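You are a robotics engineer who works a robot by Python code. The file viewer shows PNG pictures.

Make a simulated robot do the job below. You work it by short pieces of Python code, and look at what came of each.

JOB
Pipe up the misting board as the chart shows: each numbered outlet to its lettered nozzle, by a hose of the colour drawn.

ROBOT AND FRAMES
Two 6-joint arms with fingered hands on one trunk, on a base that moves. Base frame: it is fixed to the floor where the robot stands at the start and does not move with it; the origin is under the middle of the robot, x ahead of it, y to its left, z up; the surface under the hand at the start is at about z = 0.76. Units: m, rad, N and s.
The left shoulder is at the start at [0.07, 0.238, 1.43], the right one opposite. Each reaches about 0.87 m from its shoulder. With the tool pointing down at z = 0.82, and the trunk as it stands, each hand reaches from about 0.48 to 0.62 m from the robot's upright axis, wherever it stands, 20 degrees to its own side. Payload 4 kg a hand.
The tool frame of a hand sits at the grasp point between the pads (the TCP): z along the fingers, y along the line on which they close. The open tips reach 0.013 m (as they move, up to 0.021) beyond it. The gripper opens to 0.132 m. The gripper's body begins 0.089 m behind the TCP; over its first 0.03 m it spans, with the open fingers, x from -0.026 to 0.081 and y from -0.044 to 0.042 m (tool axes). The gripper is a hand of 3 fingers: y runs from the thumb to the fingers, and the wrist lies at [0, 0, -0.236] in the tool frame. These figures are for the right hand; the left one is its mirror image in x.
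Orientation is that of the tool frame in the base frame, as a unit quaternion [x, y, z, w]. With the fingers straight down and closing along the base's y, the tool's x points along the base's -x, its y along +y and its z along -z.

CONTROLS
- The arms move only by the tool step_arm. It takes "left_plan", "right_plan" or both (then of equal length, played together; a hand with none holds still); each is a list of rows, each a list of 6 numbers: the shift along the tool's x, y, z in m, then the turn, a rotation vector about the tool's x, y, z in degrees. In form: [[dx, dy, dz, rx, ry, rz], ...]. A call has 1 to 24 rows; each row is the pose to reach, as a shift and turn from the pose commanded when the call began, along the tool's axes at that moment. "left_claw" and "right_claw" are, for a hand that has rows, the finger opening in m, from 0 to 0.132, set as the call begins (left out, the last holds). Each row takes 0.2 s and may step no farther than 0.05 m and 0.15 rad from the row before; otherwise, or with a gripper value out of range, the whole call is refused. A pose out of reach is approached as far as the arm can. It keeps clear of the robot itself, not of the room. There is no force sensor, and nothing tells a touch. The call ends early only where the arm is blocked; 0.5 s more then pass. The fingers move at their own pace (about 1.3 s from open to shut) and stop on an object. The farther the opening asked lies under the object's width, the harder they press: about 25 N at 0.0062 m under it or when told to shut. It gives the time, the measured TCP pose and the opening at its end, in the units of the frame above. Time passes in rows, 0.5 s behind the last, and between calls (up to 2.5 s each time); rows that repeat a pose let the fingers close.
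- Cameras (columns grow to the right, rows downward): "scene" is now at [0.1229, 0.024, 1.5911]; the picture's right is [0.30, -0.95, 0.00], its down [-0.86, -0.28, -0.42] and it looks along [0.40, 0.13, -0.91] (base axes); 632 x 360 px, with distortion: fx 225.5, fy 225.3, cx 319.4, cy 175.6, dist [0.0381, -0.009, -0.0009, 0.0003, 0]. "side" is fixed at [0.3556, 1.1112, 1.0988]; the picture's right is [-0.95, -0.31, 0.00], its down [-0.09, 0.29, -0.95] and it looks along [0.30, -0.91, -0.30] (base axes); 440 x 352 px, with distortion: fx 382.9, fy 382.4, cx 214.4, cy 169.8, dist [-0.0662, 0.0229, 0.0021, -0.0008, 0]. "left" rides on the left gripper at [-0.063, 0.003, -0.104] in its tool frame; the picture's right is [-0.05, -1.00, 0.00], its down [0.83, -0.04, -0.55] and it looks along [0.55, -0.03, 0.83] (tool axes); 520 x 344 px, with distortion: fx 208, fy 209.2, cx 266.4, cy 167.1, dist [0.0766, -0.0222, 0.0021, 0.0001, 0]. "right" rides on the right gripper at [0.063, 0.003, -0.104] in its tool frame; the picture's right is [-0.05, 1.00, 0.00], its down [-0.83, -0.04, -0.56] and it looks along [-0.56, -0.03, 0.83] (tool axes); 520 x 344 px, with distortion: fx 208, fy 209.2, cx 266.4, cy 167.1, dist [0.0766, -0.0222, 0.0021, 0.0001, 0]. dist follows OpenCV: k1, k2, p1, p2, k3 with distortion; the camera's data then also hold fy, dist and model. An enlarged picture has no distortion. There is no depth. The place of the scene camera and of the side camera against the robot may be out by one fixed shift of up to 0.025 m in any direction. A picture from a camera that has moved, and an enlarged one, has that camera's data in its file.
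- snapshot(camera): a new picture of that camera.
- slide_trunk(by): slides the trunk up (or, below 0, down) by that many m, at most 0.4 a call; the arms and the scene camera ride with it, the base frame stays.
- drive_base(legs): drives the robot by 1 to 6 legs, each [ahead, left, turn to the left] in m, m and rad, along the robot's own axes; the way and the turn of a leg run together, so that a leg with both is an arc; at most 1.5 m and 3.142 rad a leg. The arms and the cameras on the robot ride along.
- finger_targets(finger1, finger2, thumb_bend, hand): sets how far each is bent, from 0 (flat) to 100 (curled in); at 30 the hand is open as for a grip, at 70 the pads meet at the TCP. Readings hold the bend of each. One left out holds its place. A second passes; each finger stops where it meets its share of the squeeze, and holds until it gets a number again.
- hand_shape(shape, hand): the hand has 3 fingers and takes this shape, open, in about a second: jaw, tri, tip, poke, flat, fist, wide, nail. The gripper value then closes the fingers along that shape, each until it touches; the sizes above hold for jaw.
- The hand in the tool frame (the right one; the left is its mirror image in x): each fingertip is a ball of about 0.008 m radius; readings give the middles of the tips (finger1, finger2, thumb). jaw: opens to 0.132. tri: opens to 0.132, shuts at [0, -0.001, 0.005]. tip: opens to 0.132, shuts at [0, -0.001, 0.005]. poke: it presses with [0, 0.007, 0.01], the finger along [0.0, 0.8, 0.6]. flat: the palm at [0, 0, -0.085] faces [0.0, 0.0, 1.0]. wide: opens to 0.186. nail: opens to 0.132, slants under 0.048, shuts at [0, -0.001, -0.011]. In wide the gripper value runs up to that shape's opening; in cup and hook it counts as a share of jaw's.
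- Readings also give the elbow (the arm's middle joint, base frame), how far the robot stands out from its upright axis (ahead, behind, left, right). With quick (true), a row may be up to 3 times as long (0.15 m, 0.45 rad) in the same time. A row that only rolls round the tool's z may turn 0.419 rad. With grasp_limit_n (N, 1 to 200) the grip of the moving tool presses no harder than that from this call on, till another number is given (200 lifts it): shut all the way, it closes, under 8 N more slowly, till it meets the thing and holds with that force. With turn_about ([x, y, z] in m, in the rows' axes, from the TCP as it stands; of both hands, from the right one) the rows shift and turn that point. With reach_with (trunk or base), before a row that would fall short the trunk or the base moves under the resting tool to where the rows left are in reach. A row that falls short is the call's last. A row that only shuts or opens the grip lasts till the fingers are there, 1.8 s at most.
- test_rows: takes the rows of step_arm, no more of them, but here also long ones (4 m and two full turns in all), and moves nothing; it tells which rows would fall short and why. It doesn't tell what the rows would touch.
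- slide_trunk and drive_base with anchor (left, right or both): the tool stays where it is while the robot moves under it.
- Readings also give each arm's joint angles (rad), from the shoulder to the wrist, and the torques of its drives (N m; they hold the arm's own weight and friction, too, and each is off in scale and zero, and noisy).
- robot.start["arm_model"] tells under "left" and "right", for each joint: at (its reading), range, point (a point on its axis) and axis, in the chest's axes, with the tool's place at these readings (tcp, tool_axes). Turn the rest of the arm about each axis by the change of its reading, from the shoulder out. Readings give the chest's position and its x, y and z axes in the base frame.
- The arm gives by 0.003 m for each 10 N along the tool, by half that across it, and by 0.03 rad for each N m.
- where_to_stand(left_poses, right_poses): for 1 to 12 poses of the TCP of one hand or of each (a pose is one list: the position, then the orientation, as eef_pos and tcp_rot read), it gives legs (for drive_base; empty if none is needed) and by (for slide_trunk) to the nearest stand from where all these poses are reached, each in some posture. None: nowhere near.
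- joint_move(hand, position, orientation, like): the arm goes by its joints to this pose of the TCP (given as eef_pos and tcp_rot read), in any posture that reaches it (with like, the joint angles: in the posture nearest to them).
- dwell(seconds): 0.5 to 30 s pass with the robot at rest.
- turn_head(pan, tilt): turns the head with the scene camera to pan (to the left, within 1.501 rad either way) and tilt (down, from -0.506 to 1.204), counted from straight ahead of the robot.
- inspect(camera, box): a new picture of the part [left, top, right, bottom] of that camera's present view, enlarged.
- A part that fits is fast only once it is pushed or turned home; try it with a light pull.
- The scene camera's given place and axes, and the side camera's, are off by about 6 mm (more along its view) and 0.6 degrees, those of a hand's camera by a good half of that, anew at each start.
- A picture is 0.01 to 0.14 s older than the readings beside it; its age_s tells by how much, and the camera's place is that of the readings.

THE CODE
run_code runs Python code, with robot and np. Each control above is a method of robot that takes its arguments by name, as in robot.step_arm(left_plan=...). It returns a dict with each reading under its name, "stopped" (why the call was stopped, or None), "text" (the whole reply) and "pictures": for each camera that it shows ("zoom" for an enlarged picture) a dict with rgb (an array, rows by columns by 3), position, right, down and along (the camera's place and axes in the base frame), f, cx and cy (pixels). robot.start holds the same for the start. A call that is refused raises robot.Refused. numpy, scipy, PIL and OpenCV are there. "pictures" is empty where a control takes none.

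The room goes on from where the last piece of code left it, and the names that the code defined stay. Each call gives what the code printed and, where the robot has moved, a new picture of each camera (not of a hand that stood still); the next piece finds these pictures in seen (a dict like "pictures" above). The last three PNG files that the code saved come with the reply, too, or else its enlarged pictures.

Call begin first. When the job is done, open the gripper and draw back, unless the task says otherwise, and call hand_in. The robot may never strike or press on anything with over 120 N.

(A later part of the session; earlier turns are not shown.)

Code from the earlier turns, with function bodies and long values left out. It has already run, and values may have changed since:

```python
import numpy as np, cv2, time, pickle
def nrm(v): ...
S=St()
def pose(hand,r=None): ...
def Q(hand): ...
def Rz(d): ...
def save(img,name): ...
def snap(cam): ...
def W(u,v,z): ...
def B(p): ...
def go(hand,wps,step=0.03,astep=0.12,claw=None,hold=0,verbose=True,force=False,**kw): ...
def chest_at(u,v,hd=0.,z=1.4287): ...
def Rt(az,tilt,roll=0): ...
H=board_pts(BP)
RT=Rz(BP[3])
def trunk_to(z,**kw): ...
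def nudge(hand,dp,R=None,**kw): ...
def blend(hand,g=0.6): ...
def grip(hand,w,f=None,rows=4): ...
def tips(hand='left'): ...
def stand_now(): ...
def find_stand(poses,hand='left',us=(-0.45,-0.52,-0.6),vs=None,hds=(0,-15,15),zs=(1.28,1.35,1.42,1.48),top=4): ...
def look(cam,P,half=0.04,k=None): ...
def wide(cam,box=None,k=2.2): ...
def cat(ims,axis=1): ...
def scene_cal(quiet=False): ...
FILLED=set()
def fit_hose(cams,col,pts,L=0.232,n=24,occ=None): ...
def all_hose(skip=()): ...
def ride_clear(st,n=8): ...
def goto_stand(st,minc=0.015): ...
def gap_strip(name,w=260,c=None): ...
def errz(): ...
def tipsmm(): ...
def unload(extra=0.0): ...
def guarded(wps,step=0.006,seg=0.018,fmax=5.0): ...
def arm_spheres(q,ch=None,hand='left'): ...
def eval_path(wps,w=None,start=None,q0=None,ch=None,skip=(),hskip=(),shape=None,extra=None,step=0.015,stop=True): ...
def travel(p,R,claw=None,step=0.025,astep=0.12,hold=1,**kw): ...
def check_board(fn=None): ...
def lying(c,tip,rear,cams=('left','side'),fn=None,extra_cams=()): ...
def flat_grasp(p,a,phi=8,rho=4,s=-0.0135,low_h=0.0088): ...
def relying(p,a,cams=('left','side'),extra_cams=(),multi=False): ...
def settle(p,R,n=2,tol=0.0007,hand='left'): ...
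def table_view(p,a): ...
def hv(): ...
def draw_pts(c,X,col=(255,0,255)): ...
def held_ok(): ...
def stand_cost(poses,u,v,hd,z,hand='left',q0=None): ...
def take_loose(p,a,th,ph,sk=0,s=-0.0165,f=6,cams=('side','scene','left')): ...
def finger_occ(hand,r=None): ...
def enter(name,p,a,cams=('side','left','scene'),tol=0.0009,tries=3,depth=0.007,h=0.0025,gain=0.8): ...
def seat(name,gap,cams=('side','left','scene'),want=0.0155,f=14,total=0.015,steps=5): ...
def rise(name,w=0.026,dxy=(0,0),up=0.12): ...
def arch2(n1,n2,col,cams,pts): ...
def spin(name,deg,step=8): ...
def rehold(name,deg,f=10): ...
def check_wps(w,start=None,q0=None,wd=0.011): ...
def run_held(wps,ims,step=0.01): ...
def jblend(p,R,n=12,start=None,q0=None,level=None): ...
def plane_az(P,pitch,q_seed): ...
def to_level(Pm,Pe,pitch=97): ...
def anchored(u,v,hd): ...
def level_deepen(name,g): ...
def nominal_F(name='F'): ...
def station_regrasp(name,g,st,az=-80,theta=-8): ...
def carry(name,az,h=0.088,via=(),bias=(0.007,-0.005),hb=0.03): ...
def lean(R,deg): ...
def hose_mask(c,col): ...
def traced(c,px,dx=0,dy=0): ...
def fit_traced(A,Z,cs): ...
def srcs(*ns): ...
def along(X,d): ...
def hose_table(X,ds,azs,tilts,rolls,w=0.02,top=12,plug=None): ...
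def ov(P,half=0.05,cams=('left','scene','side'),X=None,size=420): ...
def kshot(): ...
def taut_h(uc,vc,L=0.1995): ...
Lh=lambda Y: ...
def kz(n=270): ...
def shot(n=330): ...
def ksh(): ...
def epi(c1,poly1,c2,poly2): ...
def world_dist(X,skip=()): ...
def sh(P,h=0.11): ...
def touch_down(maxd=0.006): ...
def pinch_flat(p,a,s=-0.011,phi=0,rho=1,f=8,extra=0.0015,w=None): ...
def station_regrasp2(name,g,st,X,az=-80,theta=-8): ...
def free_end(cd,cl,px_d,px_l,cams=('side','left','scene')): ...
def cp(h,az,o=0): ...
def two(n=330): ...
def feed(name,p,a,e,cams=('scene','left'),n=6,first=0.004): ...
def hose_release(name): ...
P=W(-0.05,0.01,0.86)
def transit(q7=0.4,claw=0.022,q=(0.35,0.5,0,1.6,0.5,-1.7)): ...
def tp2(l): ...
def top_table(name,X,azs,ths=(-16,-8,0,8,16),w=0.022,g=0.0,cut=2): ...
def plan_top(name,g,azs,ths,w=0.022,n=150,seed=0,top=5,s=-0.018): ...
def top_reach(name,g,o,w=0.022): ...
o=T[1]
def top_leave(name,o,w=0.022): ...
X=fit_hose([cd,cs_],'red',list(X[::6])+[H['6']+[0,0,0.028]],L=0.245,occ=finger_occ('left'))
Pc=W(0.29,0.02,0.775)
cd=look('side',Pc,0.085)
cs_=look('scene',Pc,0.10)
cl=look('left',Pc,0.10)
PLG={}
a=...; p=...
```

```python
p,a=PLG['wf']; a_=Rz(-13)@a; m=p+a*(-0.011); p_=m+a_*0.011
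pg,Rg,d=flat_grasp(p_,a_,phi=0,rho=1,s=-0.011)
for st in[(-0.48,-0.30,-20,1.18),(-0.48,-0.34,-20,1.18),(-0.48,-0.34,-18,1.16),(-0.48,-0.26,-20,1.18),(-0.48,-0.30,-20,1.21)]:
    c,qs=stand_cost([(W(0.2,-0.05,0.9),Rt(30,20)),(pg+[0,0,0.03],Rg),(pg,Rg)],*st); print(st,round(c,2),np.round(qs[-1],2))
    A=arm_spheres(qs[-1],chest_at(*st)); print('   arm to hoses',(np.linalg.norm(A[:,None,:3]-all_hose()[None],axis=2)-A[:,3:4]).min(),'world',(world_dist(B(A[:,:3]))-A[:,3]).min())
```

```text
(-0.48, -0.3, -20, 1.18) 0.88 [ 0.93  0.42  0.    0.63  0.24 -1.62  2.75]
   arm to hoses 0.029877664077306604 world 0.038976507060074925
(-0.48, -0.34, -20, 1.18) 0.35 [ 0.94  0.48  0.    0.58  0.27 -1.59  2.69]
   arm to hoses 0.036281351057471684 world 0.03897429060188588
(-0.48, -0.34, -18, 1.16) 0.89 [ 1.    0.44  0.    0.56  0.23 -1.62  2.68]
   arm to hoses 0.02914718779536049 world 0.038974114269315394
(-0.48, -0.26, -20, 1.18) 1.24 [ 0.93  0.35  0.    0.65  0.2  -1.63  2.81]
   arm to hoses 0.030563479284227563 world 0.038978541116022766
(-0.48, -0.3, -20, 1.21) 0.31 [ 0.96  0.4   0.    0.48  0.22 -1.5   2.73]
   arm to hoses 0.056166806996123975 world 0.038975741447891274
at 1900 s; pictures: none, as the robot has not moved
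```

```python
travel(W(0.19,0.03,0.99),Rt(20,25),claw=0.02)
st=(-0.48,-0.31,-21,1.20); print(ride_clear(st)); goto_stand(st); print(stand_now())
r=eval_path([S.cmd['left']]); print(r)
travel(pg+[0,0,0.03],Rg,claw=0.02); scene_cal(quiet=True)
p,a,im2=relying(p,a,cams=('left','side')); save(im2,'a.png')
```

```text
route try 0 clear 116.2 hoses 71.3 qc 0.00 [ 0.44  0.5   0.    1.8   0.24 -1.88  2.24]
left B [0.1901 0.0319 0.9896] err mm [ 0.1  1.9 -0.4] deg [-0.13 -0.   -0.1 ] w 0.0201 q [ 0.43  0.51  0.    1.81  0.25 -1.88  2.24]
[np.float64(0.07739546043139166), np.float64(0.09154521424719542)]
base B [-0.4807 -0.3103] hd -20.83
chest z 1.1995
(np.float64(-0.4806994165735596), np.float64(-0.31026843440529583), np.float64(-20.825671226190323), np.float64(1.1995))
{'c': np.float64(0.06438758610220832), 'hc': np.float64(0.0120983715007882), 'qc': 0, 'q': array([ 0.4306,  0.5096,  0.    ,  1.8046,  0.252 , -1.8793,  2.2388]), 'n': 1}
route try 1 clear 29.0 hoses 10.7 qc 0.00 [ 0.94  0.45  0.    0.63  0.25 -1.63  2.74]
left B [ 0.2643 -0.0663  0.8035] err mm [ 0.1 -2.7 -0.5] deg [0.06 0.   0.27] w 0.0201 q [ 0.92  0.45  0.    0.67  0.26 -1.65  2.75]
plug B [ 0.2621 -0.0747  0.7677] axis [-0.175 -0.985  0.002] inl [(65, 68), (53, 66)] shift [[-0.7, -1.1]]
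at 1912 s; pictures: scene, right, left, side, a.png
```

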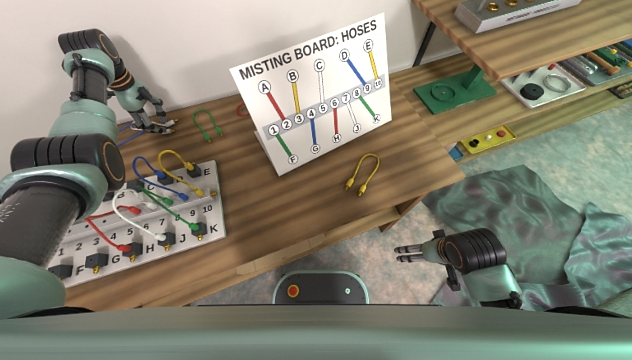

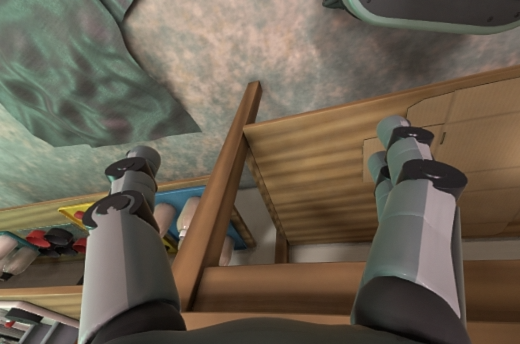

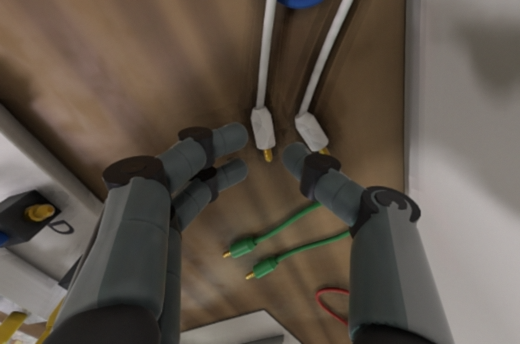

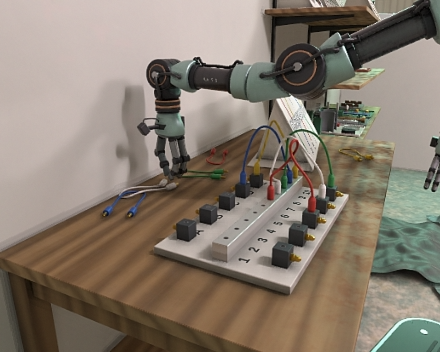

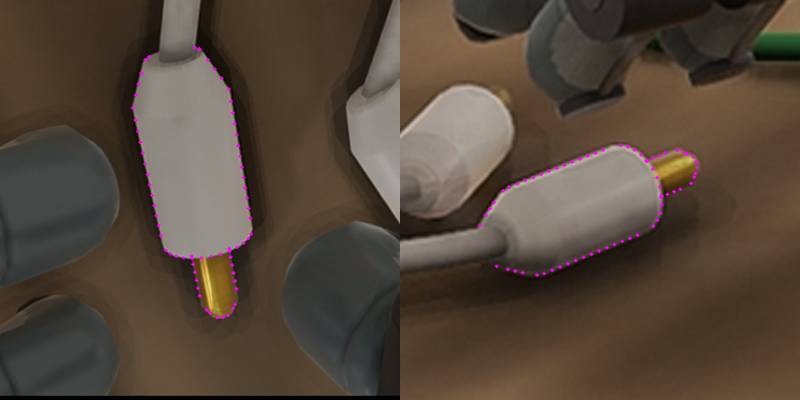

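```python
def pinch_flat(p,a,s=-0.011,phi=0,rho=1,f=8,extra=0.0015,w=None,yaw=0,y0=-0.0007):
    a_=Rz(yaw)@a; pg,Rg,d=flat_grasp(p+a*s-a_*s,a_,phi=phi,rho=rho,s=s); pg=pg-Rg[:,1]*(y0+0.0007)*[1,1,0]
    go('left',(pg+[0,0,0.016],Rg),step=0.008,hold=2,claw=w,verbose=False); settle(pg+[0,0,0.016],Rg)
    nudge('left',[0,0,-0.016-extra],step=0.004,hold=3,verbose=False)
    for i in range(3):
        p,a,pl,al,im=table_view(p,a); m=pl+al*s
        print('tips z',B(tips('left'))[:,2],'lag',round(errz()*1000,1),'grip point in tool',np.round(m*1000,1),'a',np.round(al,2),S.inl)
        if (abs(m[0])<0.0008 and abs(m[1]-y0)<0.0025) or i==2: break
        Rm=pose('left')[1]; dp=Rm@np.array([m[0],m[1]-y0,0]); dp[2]=0
        pc,Rc=S.cmd['left']; up=np.array([0,0,0.003+extra])
        go('left',[(pc+up,Rc),(pc+up+dp,Rc),(pc+up+dp,Rc),(pc+dp,Rc)],step=0.005,hold=3,verbose=False)
    touch_down()
    grip('left',0,f=f,rows=7)
    Rm=pose('left')[1]; m=p+a*s; a=nrm(Rm[:,0]*[1,1,0]+[0,0,a[2]]); m=m+Rm[:,1]*(-0.0012-(Rm.T@(m-pose('left')[0]))[1]); p=m-a*s
    p,a,pl,al,im2=table_view(p,a); S.pl,S.al=pl,al; print('held: grip point',np.round((pl+al*s)*1000,1),'a',np.round(al,2),'tips z',B(tips('left'))[:,2],S.inl)
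    return p,a,[im,im2]
p,a,ims=pinch_flat(p,a,yaw=-10,y0=-0.0022,w=0.021)
save(cat(ims+[hv()]),'a.png')
```

```text
tips z [0.77   0.7704 0.7711] lag 1.3 grip point in tool [ 0.2 -0.7  7.5] a [ 0.98 -0.17 -0.03] [(61, 68)]
z [0.7752 0.7752 0.7748] lag 3.9
grip 0.0121 [68.0, 68.0, 66.0] [[-11.4, 13.0, 5.1], [11.8, 10.1, 4.8], [0.3, -15.8, 3.2]]
held: grip point [ 0.7 -1.9  7. ] a [ 1.   -0.01 -0.02] tips z [0.7686 0.7689 0.7703] [(37, 54)]
at 1919 s; pictures: scene, left, side, a.png
```

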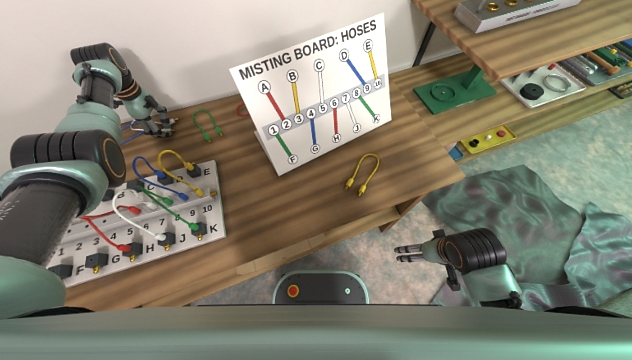

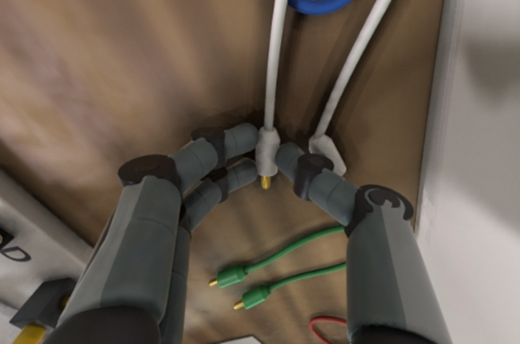

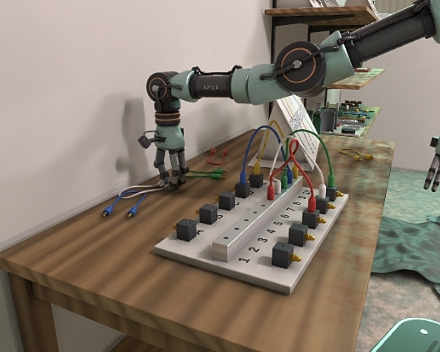

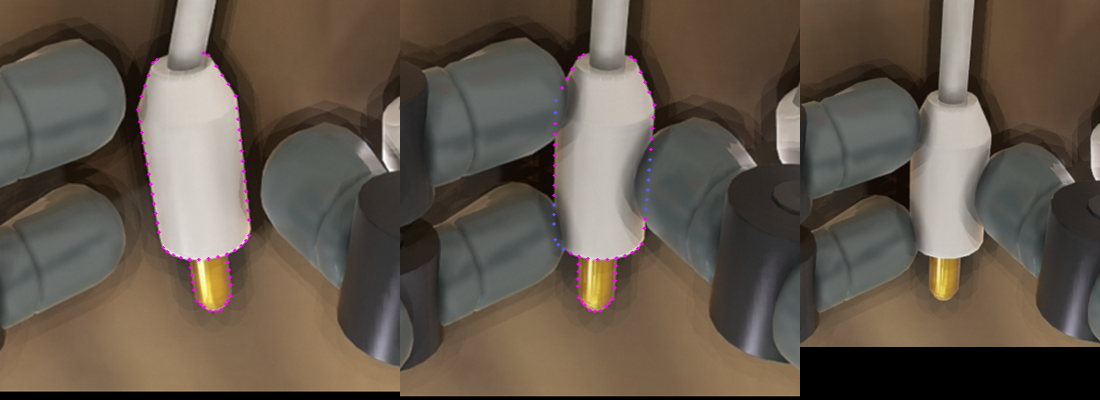

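```python
unload(); blend('left',0.7); p0,R0=S.cmd['left']; ims=[]
w=[(p0+[0,0,0.008],R0),(W(0.245,-0.047,0.788),Rt(52,0)),(W(0.227,-0.022,0.793),Rt(33,3)),(W(0.218,0.003,0.80),Rt(15,8))]
check_wps(w[1:],start=w[0])
run_held([w[:2],w[2:]],ims,step=0.007)
Pp=W(0.28,0.02,0.79)
save(cat([look('side',Pp,0.09)['rgb'],snap('left')['rgb']]),'a.png')
```

```text
clear 9.7 hoses 12.6 qc 0.0 [ 0.49  0.68  0.    1.22  0.54 -1.65  1.97]
[[-11.4, 13.0, 5.1], [11.8, 12.0, 5.8], [0.1, -13.7, 4.6]] 0.0114
[[-11.4, 13.0, 5.1], [11.8, 12.0, 5.8], [0.1, -13.7, 4.6]] 0.0114
at 1924 s; pictures: scene, left, side, a.png
```

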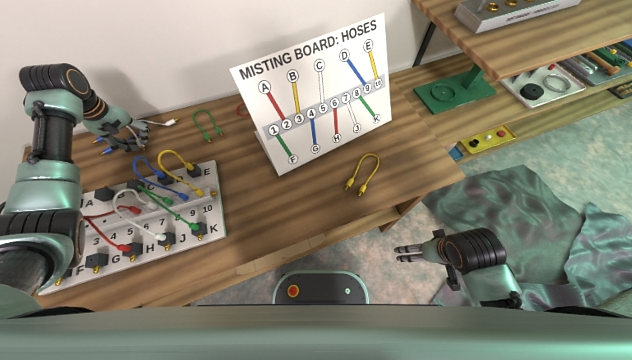

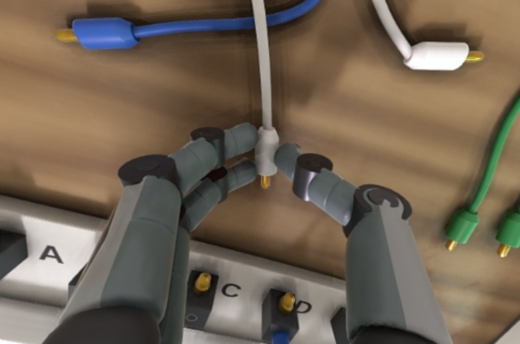

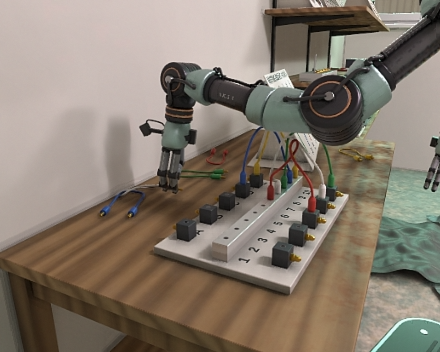

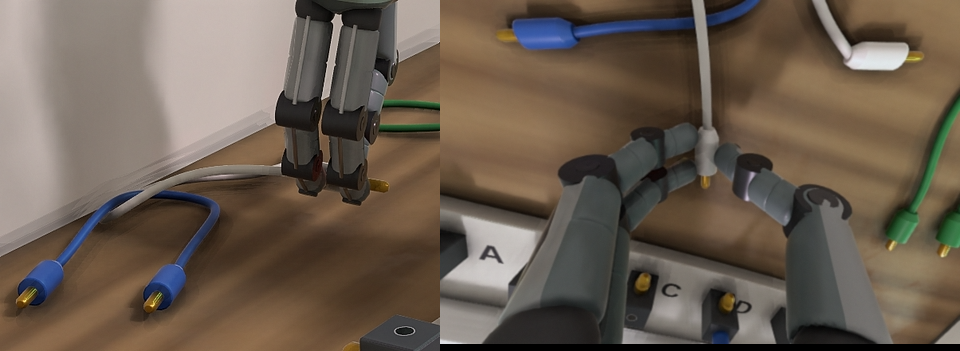

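```python
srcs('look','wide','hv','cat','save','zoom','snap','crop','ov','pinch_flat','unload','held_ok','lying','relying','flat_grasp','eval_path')
P=W(0.29,0.03,0.78)
save(cat([look('scene',P,0.16),look('side',P,0.16),wide('left',k=1.3)]),'a.png')
print(B(pose('left')[0]),tipsmm(),S.r['left_width'],np.round(Q('left'),2),B(np.array(S.r['left_elbow'])) if 'left_elbow' in S.r else S.r.keys())
```

```text
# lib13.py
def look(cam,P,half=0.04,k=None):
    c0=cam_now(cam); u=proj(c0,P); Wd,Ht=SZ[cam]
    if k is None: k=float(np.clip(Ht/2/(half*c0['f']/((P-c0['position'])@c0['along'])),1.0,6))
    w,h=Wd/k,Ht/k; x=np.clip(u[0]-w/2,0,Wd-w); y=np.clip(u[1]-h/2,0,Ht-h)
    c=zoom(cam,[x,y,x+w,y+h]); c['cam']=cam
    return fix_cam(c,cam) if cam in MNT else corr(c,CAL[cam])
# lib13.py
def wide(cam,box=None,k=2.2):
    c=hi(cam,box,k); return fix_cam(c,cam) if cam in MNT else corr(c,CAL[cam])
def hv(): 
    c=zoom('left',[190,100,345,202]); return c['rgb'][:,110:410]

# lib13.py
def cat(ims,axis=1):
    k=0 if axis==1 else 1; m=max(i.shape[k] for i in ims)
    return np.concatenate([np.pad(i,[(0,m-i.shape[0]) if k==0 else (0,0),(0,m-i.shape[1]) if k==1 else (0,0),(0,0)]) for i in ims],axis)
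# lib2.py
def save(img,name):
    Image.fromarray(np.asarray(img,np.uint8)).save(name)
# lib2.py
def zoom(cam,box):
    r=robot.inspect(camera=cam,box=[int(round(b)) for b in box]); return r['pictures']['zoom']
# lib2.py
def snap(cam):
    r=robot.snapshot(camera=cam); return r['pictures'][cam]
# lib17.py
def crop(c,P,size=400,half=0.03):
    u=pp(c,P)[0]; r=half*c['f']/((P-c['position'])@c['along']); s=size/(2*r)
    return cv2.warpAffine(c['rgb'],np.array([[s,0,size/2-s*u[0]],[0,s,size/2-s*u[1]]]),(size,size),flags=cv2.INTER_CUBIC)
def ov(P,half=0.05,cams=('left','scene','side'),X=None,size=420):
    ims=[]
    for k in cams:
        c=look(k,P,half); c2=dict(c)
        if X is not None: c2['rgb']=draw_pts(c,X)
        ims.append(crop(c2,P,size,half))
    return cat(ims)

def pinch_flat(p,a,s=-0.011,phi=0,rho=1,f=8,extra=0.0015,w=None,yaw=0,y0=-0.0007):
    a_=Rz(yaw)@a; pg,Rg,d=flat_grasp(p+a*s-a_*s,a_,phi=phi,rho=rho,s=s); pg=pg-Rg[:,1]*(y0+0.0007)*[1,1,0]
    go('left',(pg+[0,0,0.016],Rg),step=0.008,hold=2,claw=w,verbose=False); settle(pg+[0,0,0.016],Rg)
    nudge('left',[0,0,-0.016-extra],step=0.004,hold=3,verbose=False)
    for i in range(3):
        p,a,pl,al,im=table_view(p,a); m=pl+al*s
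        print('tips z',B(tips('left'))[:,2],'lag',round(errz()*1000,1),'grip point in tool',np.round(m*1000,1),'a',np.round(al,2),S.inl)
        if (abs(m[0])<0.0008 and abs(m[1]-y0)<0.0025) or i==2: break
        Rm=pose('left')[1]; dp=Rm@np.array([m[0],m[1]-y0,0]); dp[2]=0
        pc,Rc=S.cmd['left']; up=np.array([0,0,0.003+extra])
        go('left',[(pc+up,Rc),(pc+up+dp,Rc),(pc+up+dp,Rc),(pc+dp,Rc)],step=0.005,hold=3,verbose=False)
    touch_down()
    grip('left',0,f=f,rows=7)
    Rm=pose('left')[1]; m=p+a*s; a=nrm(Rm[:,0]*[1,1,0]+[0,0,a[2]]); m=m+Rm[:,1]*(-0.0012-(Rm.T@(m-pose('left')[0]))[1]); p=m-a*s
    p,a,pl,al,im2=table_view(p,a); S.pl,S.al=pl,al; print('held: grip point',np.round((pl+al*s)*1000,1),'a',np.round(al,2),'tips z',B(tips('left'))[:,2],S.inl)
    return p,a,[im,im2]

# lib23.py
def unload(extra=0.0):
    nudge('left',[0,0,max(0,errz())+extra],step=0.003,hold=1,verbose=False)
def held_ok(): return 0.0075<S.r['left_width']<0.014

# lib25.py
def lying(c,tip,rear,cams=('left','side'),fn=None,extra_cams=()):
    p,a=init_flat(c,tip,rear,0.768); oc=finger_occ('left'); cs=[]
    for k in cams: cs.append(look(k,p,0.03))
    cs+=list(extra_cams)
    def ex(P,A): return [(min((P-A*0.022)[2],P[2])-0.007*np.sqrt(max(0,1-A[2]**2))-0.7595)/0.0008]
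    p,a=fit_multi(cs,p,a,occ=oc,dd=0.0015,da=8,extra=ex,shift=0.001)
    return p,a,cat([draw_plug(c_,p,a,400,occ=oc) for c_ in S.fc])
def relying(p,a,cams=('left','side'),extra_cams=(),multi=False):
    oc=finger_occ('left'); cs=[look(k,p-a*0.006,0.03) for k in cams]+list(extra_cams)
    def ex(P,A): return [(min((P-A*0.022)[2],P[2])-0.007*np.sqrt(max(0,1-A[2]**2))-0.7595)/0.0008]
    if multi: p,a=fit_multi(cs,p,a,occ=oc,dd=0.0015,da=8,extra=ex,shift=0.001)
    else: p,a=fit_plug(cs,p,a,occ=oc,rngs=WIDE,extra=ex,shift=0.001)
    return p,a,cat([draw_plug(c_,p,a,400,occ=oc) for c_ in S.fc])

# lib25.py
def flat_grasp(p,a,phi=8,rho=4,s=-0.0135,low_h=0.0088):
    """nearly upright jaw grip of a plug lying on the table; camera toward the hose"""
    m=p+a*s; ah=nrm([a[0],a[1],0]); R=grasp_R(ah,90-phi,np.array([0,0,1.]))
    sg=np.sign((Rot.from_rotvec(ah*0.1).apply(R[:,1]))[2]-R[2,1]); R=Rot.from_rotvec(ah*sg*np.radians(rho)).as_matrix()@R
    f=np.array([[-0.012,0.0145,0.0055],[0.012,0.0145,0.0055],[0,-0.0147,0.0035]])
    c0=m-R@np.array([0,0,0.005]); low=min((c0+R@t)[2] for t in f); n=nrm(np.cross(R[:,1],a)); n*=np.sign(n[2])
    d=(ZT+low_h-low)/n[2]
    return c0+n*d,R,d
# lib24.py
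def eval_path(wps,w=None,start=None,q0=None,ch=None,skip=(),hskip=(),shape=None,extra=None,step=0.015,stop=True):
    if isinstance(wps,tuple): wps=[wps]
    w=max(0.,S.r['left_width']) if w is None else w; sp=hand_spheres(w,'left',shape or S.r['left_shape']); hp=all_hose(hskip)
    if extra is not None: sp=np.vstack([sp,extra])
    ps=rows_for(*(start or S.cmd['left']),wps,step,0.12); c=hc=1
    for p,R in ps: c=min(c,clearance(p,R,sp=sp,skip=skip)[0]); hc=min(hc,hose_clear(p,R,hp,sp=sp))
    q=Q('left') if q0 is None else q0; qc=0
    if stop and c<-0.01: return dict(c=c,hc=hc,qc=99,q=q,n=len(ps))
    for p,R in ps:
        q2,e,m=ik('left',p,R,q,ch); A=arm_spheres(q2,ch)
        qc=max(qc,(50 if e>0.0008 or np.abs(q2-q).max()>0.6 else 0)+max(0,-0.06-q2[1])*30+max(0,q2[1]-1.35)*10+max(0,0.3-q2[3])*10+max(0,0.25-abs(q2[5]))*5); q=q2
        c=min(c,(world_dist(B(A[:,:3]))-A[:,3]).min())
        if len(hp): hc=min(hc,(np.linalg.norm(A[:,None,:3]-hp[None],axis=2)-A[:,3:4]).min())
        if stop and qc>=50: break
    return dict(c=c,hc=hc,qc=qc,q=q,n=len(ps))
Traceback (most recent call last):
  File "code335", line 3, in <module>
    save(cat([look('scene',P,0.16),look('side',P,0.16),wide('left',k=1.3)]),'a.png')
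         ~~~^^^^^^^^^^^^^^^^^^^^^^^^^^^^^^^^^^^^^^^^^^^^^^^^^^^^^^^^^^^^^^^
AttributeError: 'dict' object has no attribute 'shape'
at 1924 s; pictures: 3142_zoom.png, 3143_zoom.png, 3144_zoom.png
```

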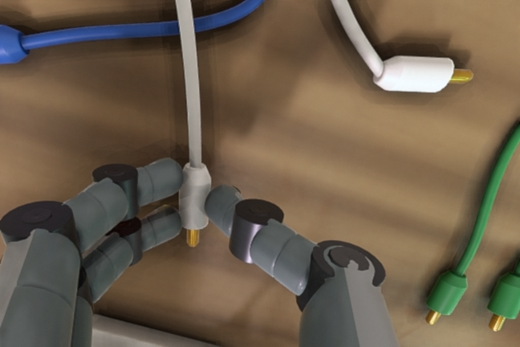

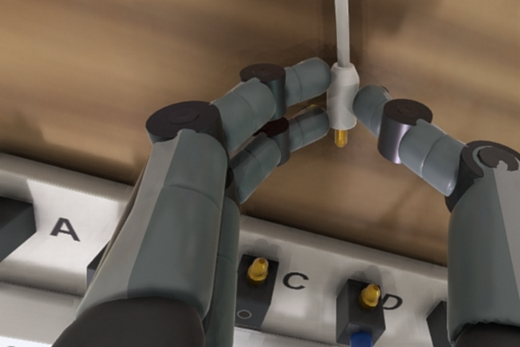

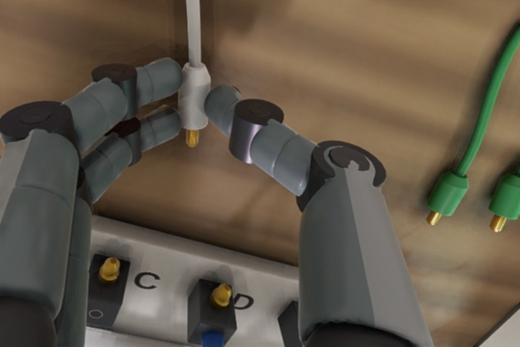

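```python
P=W(0.29,0.03,0.78)
save(cat([look('scene',P,0.16)['rgb'],look('side',P,0.16)['rgb']]),'a.png'); save(snap('left')['rgb'],'b.png')
print(B(pose('left')[0]),tipsmm(),S.r['left_width'],np.round(Q('left'),2),[k for k in S.r.keys()])
```

```text
[0.2179 0.0021 0.8001] [[-11.4, 13.0, 5.1], [11.8, 12.0, 5.8], [0.1, -13.7, 4.6]] 0.0114 [ 0.48  0.68  0.    1.23  0.55 -1.66  1.97] ['stopped', 'text', 't', 'left_eef_pos', 'left_tcp_rot', 'left_width', 'left_shape', 'left_bend', 'left_fingertips', 'left_joint angles', 'left_joint torques', 'left_elbow', 'right_eef_pos', 'right_tcp_rot', 'right_width', 'right_shape', 'right_bend', 'right_fingertips', 'right_joint angles', 'right_joint torques', 'right_elbow', 'trunk travel left (down, up)', 'robot x, y, heading', 'stands out', 'chest position', 'chest axes', 'head pan, tilt', 'pictures', 'arm_model', "right joints allow a turn about the tool's z of", "left joints allow a turn about the tool's z of"]
at 1924 s; pictures: a.png, b.png
```

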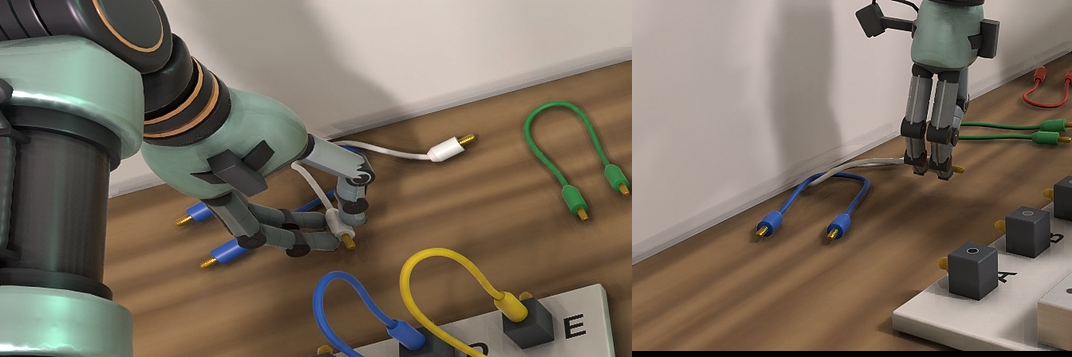

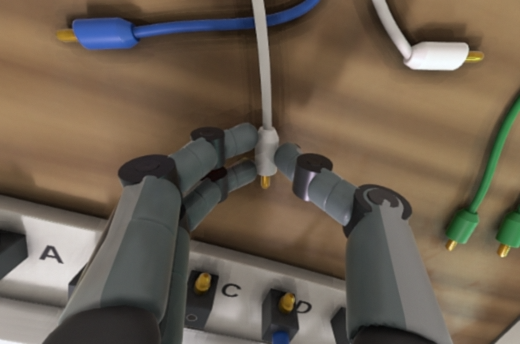

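```python
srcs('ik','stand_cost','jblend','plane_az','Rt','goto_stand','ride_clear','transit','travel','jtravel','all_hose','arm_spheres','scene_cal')
print(stand_now())
```

```text
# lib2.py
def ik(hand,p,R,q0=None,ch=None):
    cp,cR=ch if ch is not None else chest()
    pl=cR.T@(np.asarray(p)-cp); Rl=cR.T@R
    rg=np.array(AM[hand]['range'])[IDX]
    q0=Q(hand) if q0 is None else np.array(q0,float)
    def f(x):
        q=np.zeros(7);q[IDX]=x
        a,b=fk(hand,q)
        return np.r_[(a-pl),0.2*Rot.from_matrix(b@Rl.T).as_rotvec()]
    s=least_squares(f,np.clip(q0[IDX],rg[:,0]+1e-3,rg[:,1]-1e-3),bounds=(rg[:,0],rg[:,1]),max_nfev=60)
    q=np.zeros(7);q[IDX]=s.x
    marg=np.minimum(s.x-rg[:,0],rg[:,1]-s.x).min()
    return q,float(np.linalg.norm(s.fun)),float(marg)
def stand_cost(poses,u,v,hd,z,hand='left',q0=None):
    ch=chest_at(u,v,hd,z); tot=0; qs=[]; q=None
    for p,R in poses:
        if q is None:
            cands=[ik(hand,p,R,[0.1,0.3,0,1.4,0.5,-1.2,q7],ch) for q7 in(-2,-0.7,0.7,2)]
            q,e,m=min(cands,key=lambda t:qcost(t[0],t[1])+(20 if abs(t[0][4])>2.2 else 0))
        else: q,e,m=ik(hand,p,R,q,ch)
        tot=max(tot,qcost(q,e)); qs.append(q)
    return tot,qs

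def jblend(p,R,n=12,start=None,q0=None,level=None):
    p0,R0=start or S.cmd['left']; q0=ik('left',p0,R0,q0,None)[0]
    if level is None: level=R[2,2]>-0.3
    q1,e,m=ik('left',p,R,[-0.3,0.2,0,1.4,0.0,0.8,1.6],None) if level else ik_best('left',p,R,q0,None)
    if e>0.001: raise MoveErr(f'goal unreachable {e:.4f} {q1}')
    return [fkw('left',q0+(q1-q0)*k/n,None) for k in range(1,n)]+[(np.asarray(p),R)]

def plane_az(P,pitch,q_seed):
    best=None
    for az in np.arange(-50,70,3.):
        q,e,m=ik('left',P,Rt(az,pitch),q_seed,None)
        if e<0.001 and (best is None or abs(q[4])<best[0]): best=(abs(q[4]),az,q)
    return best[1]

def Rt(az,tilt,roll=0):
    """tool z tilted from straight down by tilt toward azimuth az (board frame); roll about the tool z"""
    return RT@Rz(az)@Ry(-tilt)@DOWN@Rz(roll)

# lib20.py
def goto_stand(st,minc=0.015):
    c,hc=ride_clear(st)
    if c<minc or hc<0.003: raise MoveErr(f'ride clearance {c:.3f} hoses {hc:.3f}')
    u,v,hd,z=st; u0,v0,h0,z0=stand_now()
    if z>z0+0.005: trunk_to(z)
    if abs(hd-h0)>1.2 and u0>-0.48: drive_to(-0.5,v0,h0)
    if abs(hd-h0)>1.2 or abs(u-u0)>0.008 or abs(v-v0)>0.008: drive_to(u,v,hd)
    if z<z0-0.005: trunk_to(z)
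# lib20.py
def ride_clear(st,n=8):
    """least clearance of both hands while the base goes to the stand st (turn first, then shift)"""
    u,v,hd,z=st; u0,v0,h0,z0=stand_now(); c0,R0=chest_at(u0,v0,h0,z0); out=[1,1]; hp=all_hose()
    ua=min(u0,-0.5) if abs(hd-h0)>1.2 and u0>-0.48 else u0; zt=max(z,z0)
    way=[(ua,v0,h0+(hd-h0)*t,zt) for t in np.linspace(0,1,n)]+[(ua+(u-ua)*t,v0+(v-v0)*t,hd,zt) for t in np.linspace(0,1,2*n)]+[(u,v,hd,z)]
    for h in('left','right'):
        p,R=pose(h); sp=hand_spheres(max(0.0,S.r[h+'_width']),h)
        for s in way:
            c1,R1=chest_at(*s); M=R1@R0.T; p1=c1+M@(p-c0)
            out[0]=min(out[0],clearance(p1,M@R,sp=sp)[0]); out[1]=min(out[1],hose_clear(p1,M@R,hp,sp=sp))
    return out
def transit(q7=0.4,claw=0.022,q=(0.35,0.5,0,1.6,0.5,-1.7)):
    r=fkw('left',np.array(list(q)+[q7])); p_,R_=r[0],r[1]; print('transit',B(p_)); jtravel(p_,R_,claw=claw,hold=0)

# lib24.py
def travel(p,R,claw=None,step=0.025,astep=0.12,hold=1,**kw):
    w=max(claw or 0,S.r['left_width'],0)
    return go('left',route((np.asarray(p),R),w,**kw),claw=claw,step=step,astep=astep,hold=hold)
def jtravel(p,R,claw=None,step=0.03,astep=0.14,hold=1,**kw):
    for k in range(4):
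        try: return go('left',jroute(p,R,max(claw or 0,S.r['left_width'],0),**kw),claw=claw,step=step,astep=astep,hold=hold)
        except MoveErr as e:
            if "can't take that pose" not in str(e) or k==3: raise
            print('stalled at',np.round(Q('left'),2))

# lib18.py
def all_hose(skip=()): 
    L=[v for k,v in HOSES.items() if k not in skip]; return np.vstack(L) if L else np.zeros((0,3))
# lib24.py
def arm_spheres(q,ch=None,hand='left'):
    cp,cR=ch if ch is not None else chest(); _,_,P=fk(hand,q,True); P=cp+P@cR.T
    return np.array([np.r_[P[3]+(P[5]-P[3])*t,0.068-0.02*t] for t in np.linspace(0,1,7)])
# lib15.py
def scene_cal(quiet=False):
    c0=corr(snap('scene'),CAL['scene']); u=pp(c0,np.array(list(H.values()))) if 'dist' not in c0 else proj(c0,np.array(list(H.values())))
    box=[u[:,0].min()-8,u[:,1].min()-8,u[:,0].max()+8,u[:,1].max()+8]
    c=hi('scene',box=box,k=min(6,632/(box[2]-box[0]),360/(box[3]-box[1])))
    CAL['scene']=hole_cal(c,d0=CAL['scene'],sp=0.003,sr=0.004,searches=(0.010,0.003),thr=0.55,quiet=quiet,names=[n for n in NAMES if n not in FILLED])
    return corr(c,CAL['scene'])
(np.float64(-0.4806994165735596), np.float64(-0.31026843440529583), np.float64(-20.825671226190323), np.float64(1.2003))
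at 1924 s; pictures: none, as the robot has not moved
```

```python
trunk_to(1.24)
print(B(pose('left')[0]),tipsmm(),S.r['left_width'])
P=W(0.28,0.03,0.80)
save(cat([look('scene',P,0.14)['rgb'],look('side',P,0.12)['rgb']]),'a.png'); save(snap('left')['rgb'],'b.png')
```

```text
chest z 1.2378
[0.2176 0.0015 0.838 ] [[-11.4, 13.0, 5.1], [11.8, 12.0, 5.8], [0.1, -13.7, 4.6]] 0.0111
at 1926 s; pictures: scene, right, left, side, a.png, b.png
```

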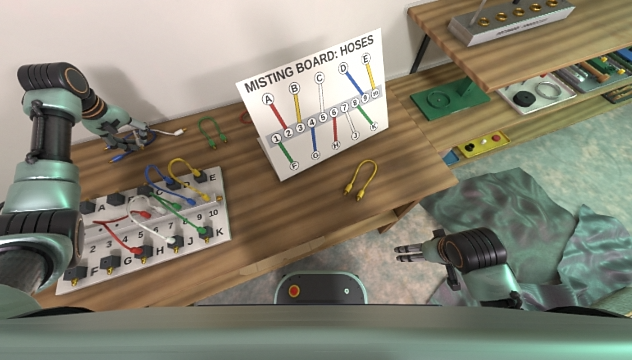

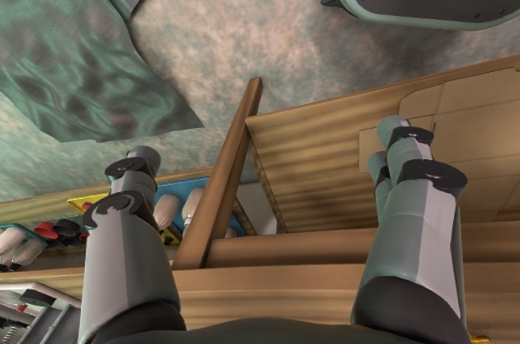

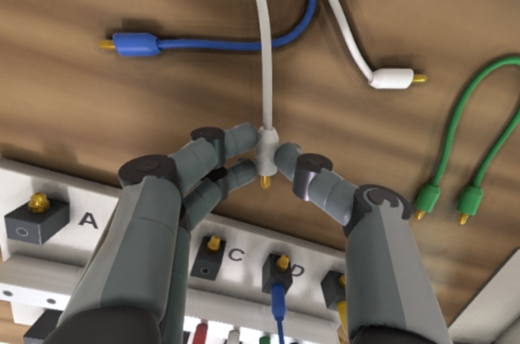

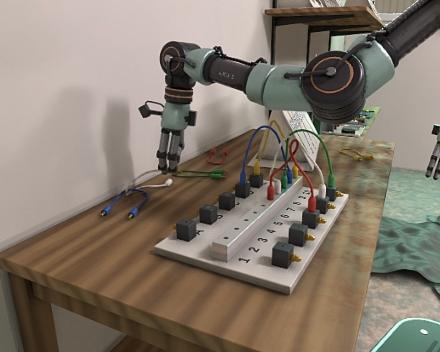

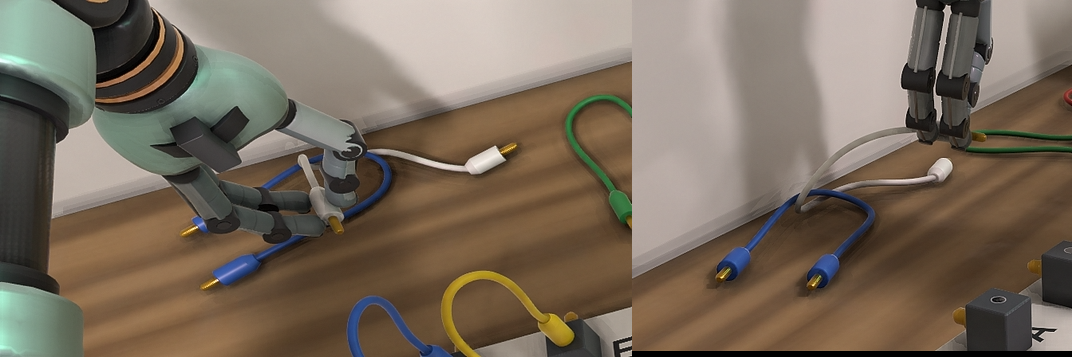

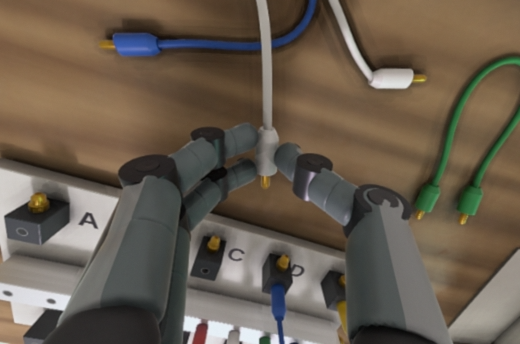

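```python
trunk_to(1.27)
def tv(P=W(0.28,0.05,0.82)): return cat([look('scene',P,0.14)['rgb'],look('side',P,0.12)['rgb']])
im1=tv()
p0,R0=S.cmd['left']; print(B(p0))
w=[(W(0.19,0.05,0.885),Rt(18,22))]
r=check_wps(w)
ims=[]
if r['qc']<50 and r['c']>0.005: run_held(w,ims,step=0.008)
save(cat([im1,tv()],0),'a.png'); save(cat(ims),'b.png')
```

```text
chest z 1.2704
[0.2174 0.0014 0.8706]
clear 85.8 hoses 85.9 qc 0.0 [ 0.08  0.97  0.    1.6   0.72 -1.37  2.29]
[[-11.9, 11.0, 4.7], [12.4, 11.1, 4.7], [0.1, -13.7, 4.6]] 0.0103
at 1932 s; pictures: scene, right, left, side, a.png, b.png
```

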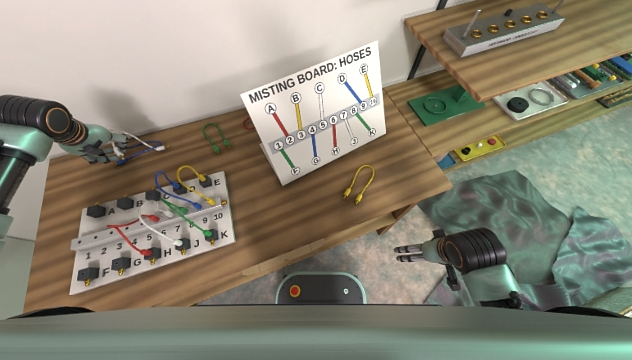

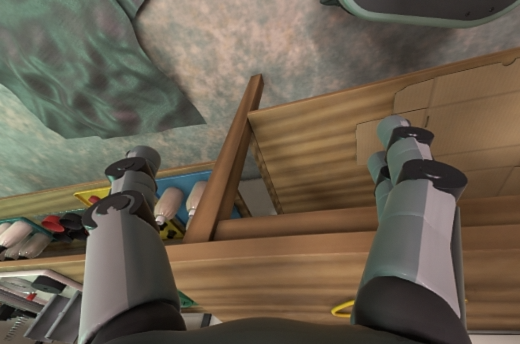

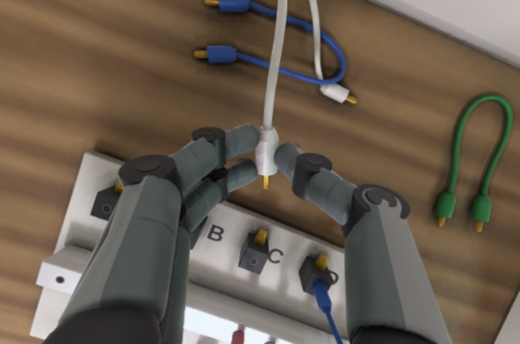

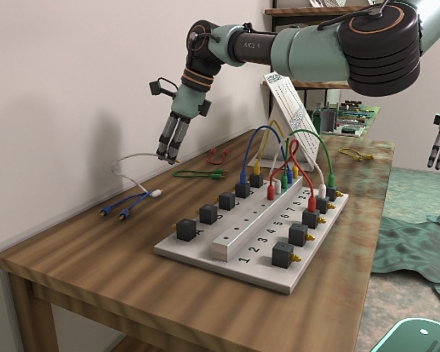

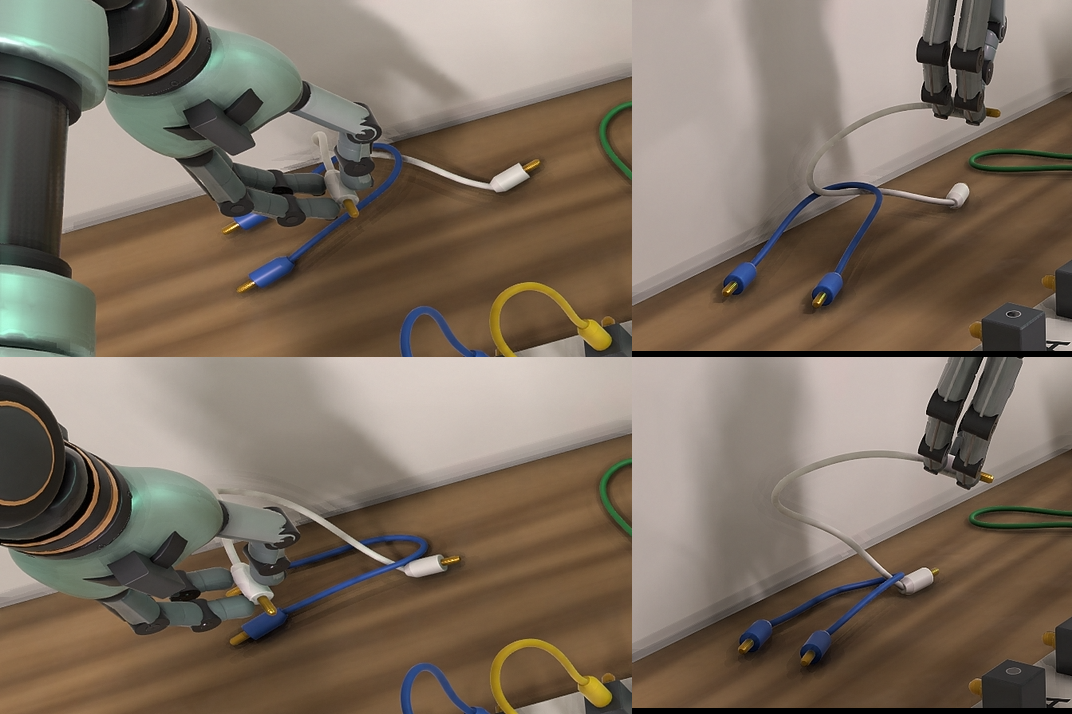

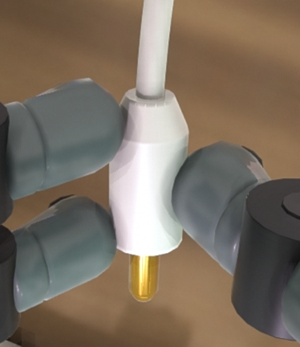

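```python
ims=[]; tvs=[]
for w in [[(W(0.175,0.075,0.897),Rt(15,30))],[(W(0.16,0.10,0.91),Rt(12,40))]]:
    r=check_wps(w)
    if r['qc']<50 and r['c']>0.005: run_held(w,ims,step=0.006); tvs.append(tv())
save(cat(tvs,0),'a.png'); save(cat(ims),'b.png')
```

```text
clear 98.9 hoses 128.2 qc 0.0 [-0.28  1.3   0.    1.74  0.83 -1.    2.54]
[[-11.8, 4.1, 3.7], [11.8, 3.1, 5.1], [0.1, -4.2, 3.2]] 0.0003
Traceback (most recent call last):
  File "code340", line 4, in <module>
    if r['qc']<50 and r['c']>0.005: run_held(w,ims,step=0.006); tvs.append(tv())
                                    ~~~~~~~~^^^^^^^^^^^^^^^^^^
  File "code196", line 6, in run_held
    if not held_ok(): raise MoveErr('plug slipping')
                      ^^^^^^^^^^^^^^^^^^^^^^^^^^^^^^
MoveErr: plug slipping
at 1936 s; pictures: scene, left, side, 3166_zoom.png
```

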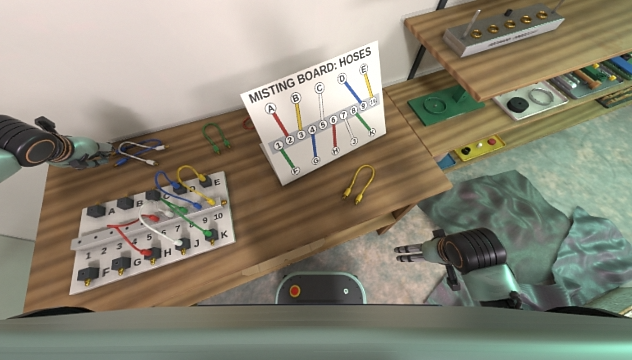

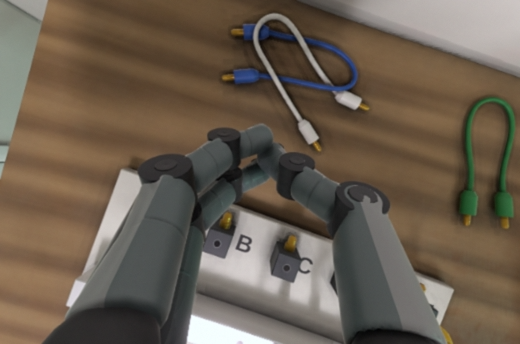

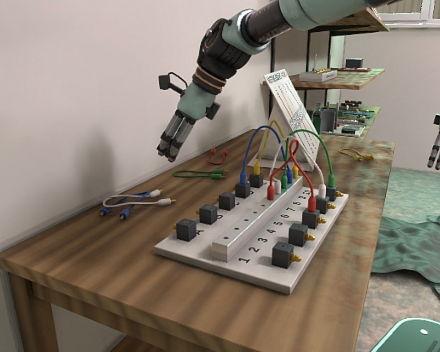

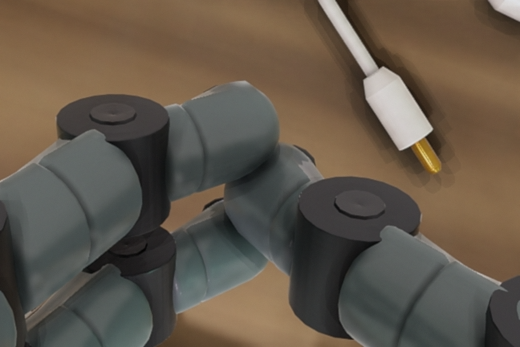

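```python
grip('left',0.024)
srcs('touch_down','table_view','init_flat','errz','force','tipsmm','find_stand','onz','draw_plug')
c=wide('left',box=[200,0,400,180],k=2.6); cL=c; save(c['rgb'],'a.png'); print(c['rgb'].shape)
```

```text
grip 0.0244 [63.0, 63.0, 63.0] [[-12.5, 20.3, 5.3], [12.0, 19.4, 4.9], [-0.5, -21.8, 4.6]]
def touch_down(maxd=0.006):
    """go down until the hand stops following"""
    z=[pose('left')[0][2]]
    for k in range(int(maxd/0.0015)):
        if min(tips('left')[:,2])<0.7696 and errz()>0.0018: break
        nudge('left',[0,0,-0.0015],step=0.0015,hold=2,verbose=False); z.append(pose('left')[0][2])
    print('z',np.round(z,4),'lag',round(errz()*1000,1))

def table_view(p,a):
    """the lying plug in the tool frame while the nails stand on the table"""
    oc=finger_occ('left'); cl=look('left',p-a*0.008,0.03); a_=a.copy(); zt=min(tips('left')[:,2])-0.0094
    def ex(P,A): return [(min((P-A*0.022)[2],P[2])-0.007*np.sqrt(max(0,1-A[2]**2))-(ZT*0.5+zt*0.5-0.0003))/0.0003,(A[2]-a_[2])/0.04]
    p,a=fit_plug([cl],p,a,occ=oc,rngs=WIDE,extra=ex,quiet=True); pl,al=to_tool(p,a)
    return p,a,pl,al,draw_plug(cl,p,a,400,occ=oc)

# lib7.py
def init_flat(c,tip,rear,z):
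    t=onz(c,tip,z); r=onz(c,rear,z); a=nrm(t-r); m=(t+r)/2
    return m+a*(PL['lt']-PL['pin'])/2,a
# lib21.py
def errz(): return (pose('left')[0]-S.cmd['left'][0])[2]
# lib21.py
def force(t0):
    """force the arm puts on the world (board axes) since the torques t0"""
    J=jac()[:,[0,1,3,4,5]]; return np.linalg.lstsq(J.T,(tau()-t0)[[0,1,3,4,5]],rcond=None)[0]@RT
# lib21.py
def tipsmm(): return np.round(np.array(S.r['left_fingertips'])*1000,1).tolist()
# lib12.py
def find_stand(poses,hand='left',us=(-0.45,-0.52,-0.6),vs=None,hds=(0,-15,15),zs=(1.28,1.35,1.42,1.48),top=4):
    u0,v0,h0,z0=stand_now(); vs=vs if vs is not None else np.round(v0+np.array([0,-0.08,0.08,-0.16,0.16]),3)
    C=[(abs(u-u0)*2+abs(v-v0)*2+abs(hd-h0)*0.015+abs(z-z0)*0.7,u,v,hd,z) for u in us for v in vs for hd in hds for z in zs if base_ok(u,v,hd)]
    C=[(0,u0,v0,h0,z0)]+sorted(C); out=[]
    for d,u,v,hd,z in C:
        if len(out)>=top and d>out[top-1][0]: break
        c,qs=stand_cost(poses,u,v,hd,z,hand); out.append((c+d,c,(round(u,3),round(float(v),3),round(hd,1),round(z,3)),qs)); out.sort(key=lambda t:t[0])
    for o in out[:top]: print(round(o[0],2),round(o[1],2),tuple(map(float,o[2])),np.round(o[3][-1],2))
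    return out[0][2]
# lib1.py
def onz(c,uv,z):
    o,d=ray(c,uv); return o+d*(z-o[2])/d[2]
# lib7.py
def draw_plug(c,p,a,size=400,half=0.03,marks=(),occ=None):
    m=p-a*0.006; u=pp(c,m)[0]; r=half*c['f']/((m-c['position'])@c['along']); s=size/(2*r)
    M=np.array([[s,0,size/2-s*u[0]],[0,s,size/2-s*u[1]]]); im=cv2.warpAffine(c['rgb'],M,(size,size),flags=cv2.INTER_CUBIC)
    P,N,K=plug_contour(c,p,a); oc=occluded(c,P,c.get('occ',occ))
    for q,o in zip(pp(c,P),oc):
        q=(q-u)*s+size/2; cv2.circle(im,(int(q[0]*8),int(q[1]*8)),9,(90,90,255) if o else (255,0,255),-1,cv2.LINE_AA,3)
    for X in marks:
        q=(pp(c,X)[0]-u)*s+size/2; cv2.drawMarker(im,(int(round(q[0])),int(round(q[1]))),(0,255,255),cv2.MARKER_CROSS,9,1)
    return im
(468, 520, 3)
at 1937 s; pictures: scene, left, side, a.png
```

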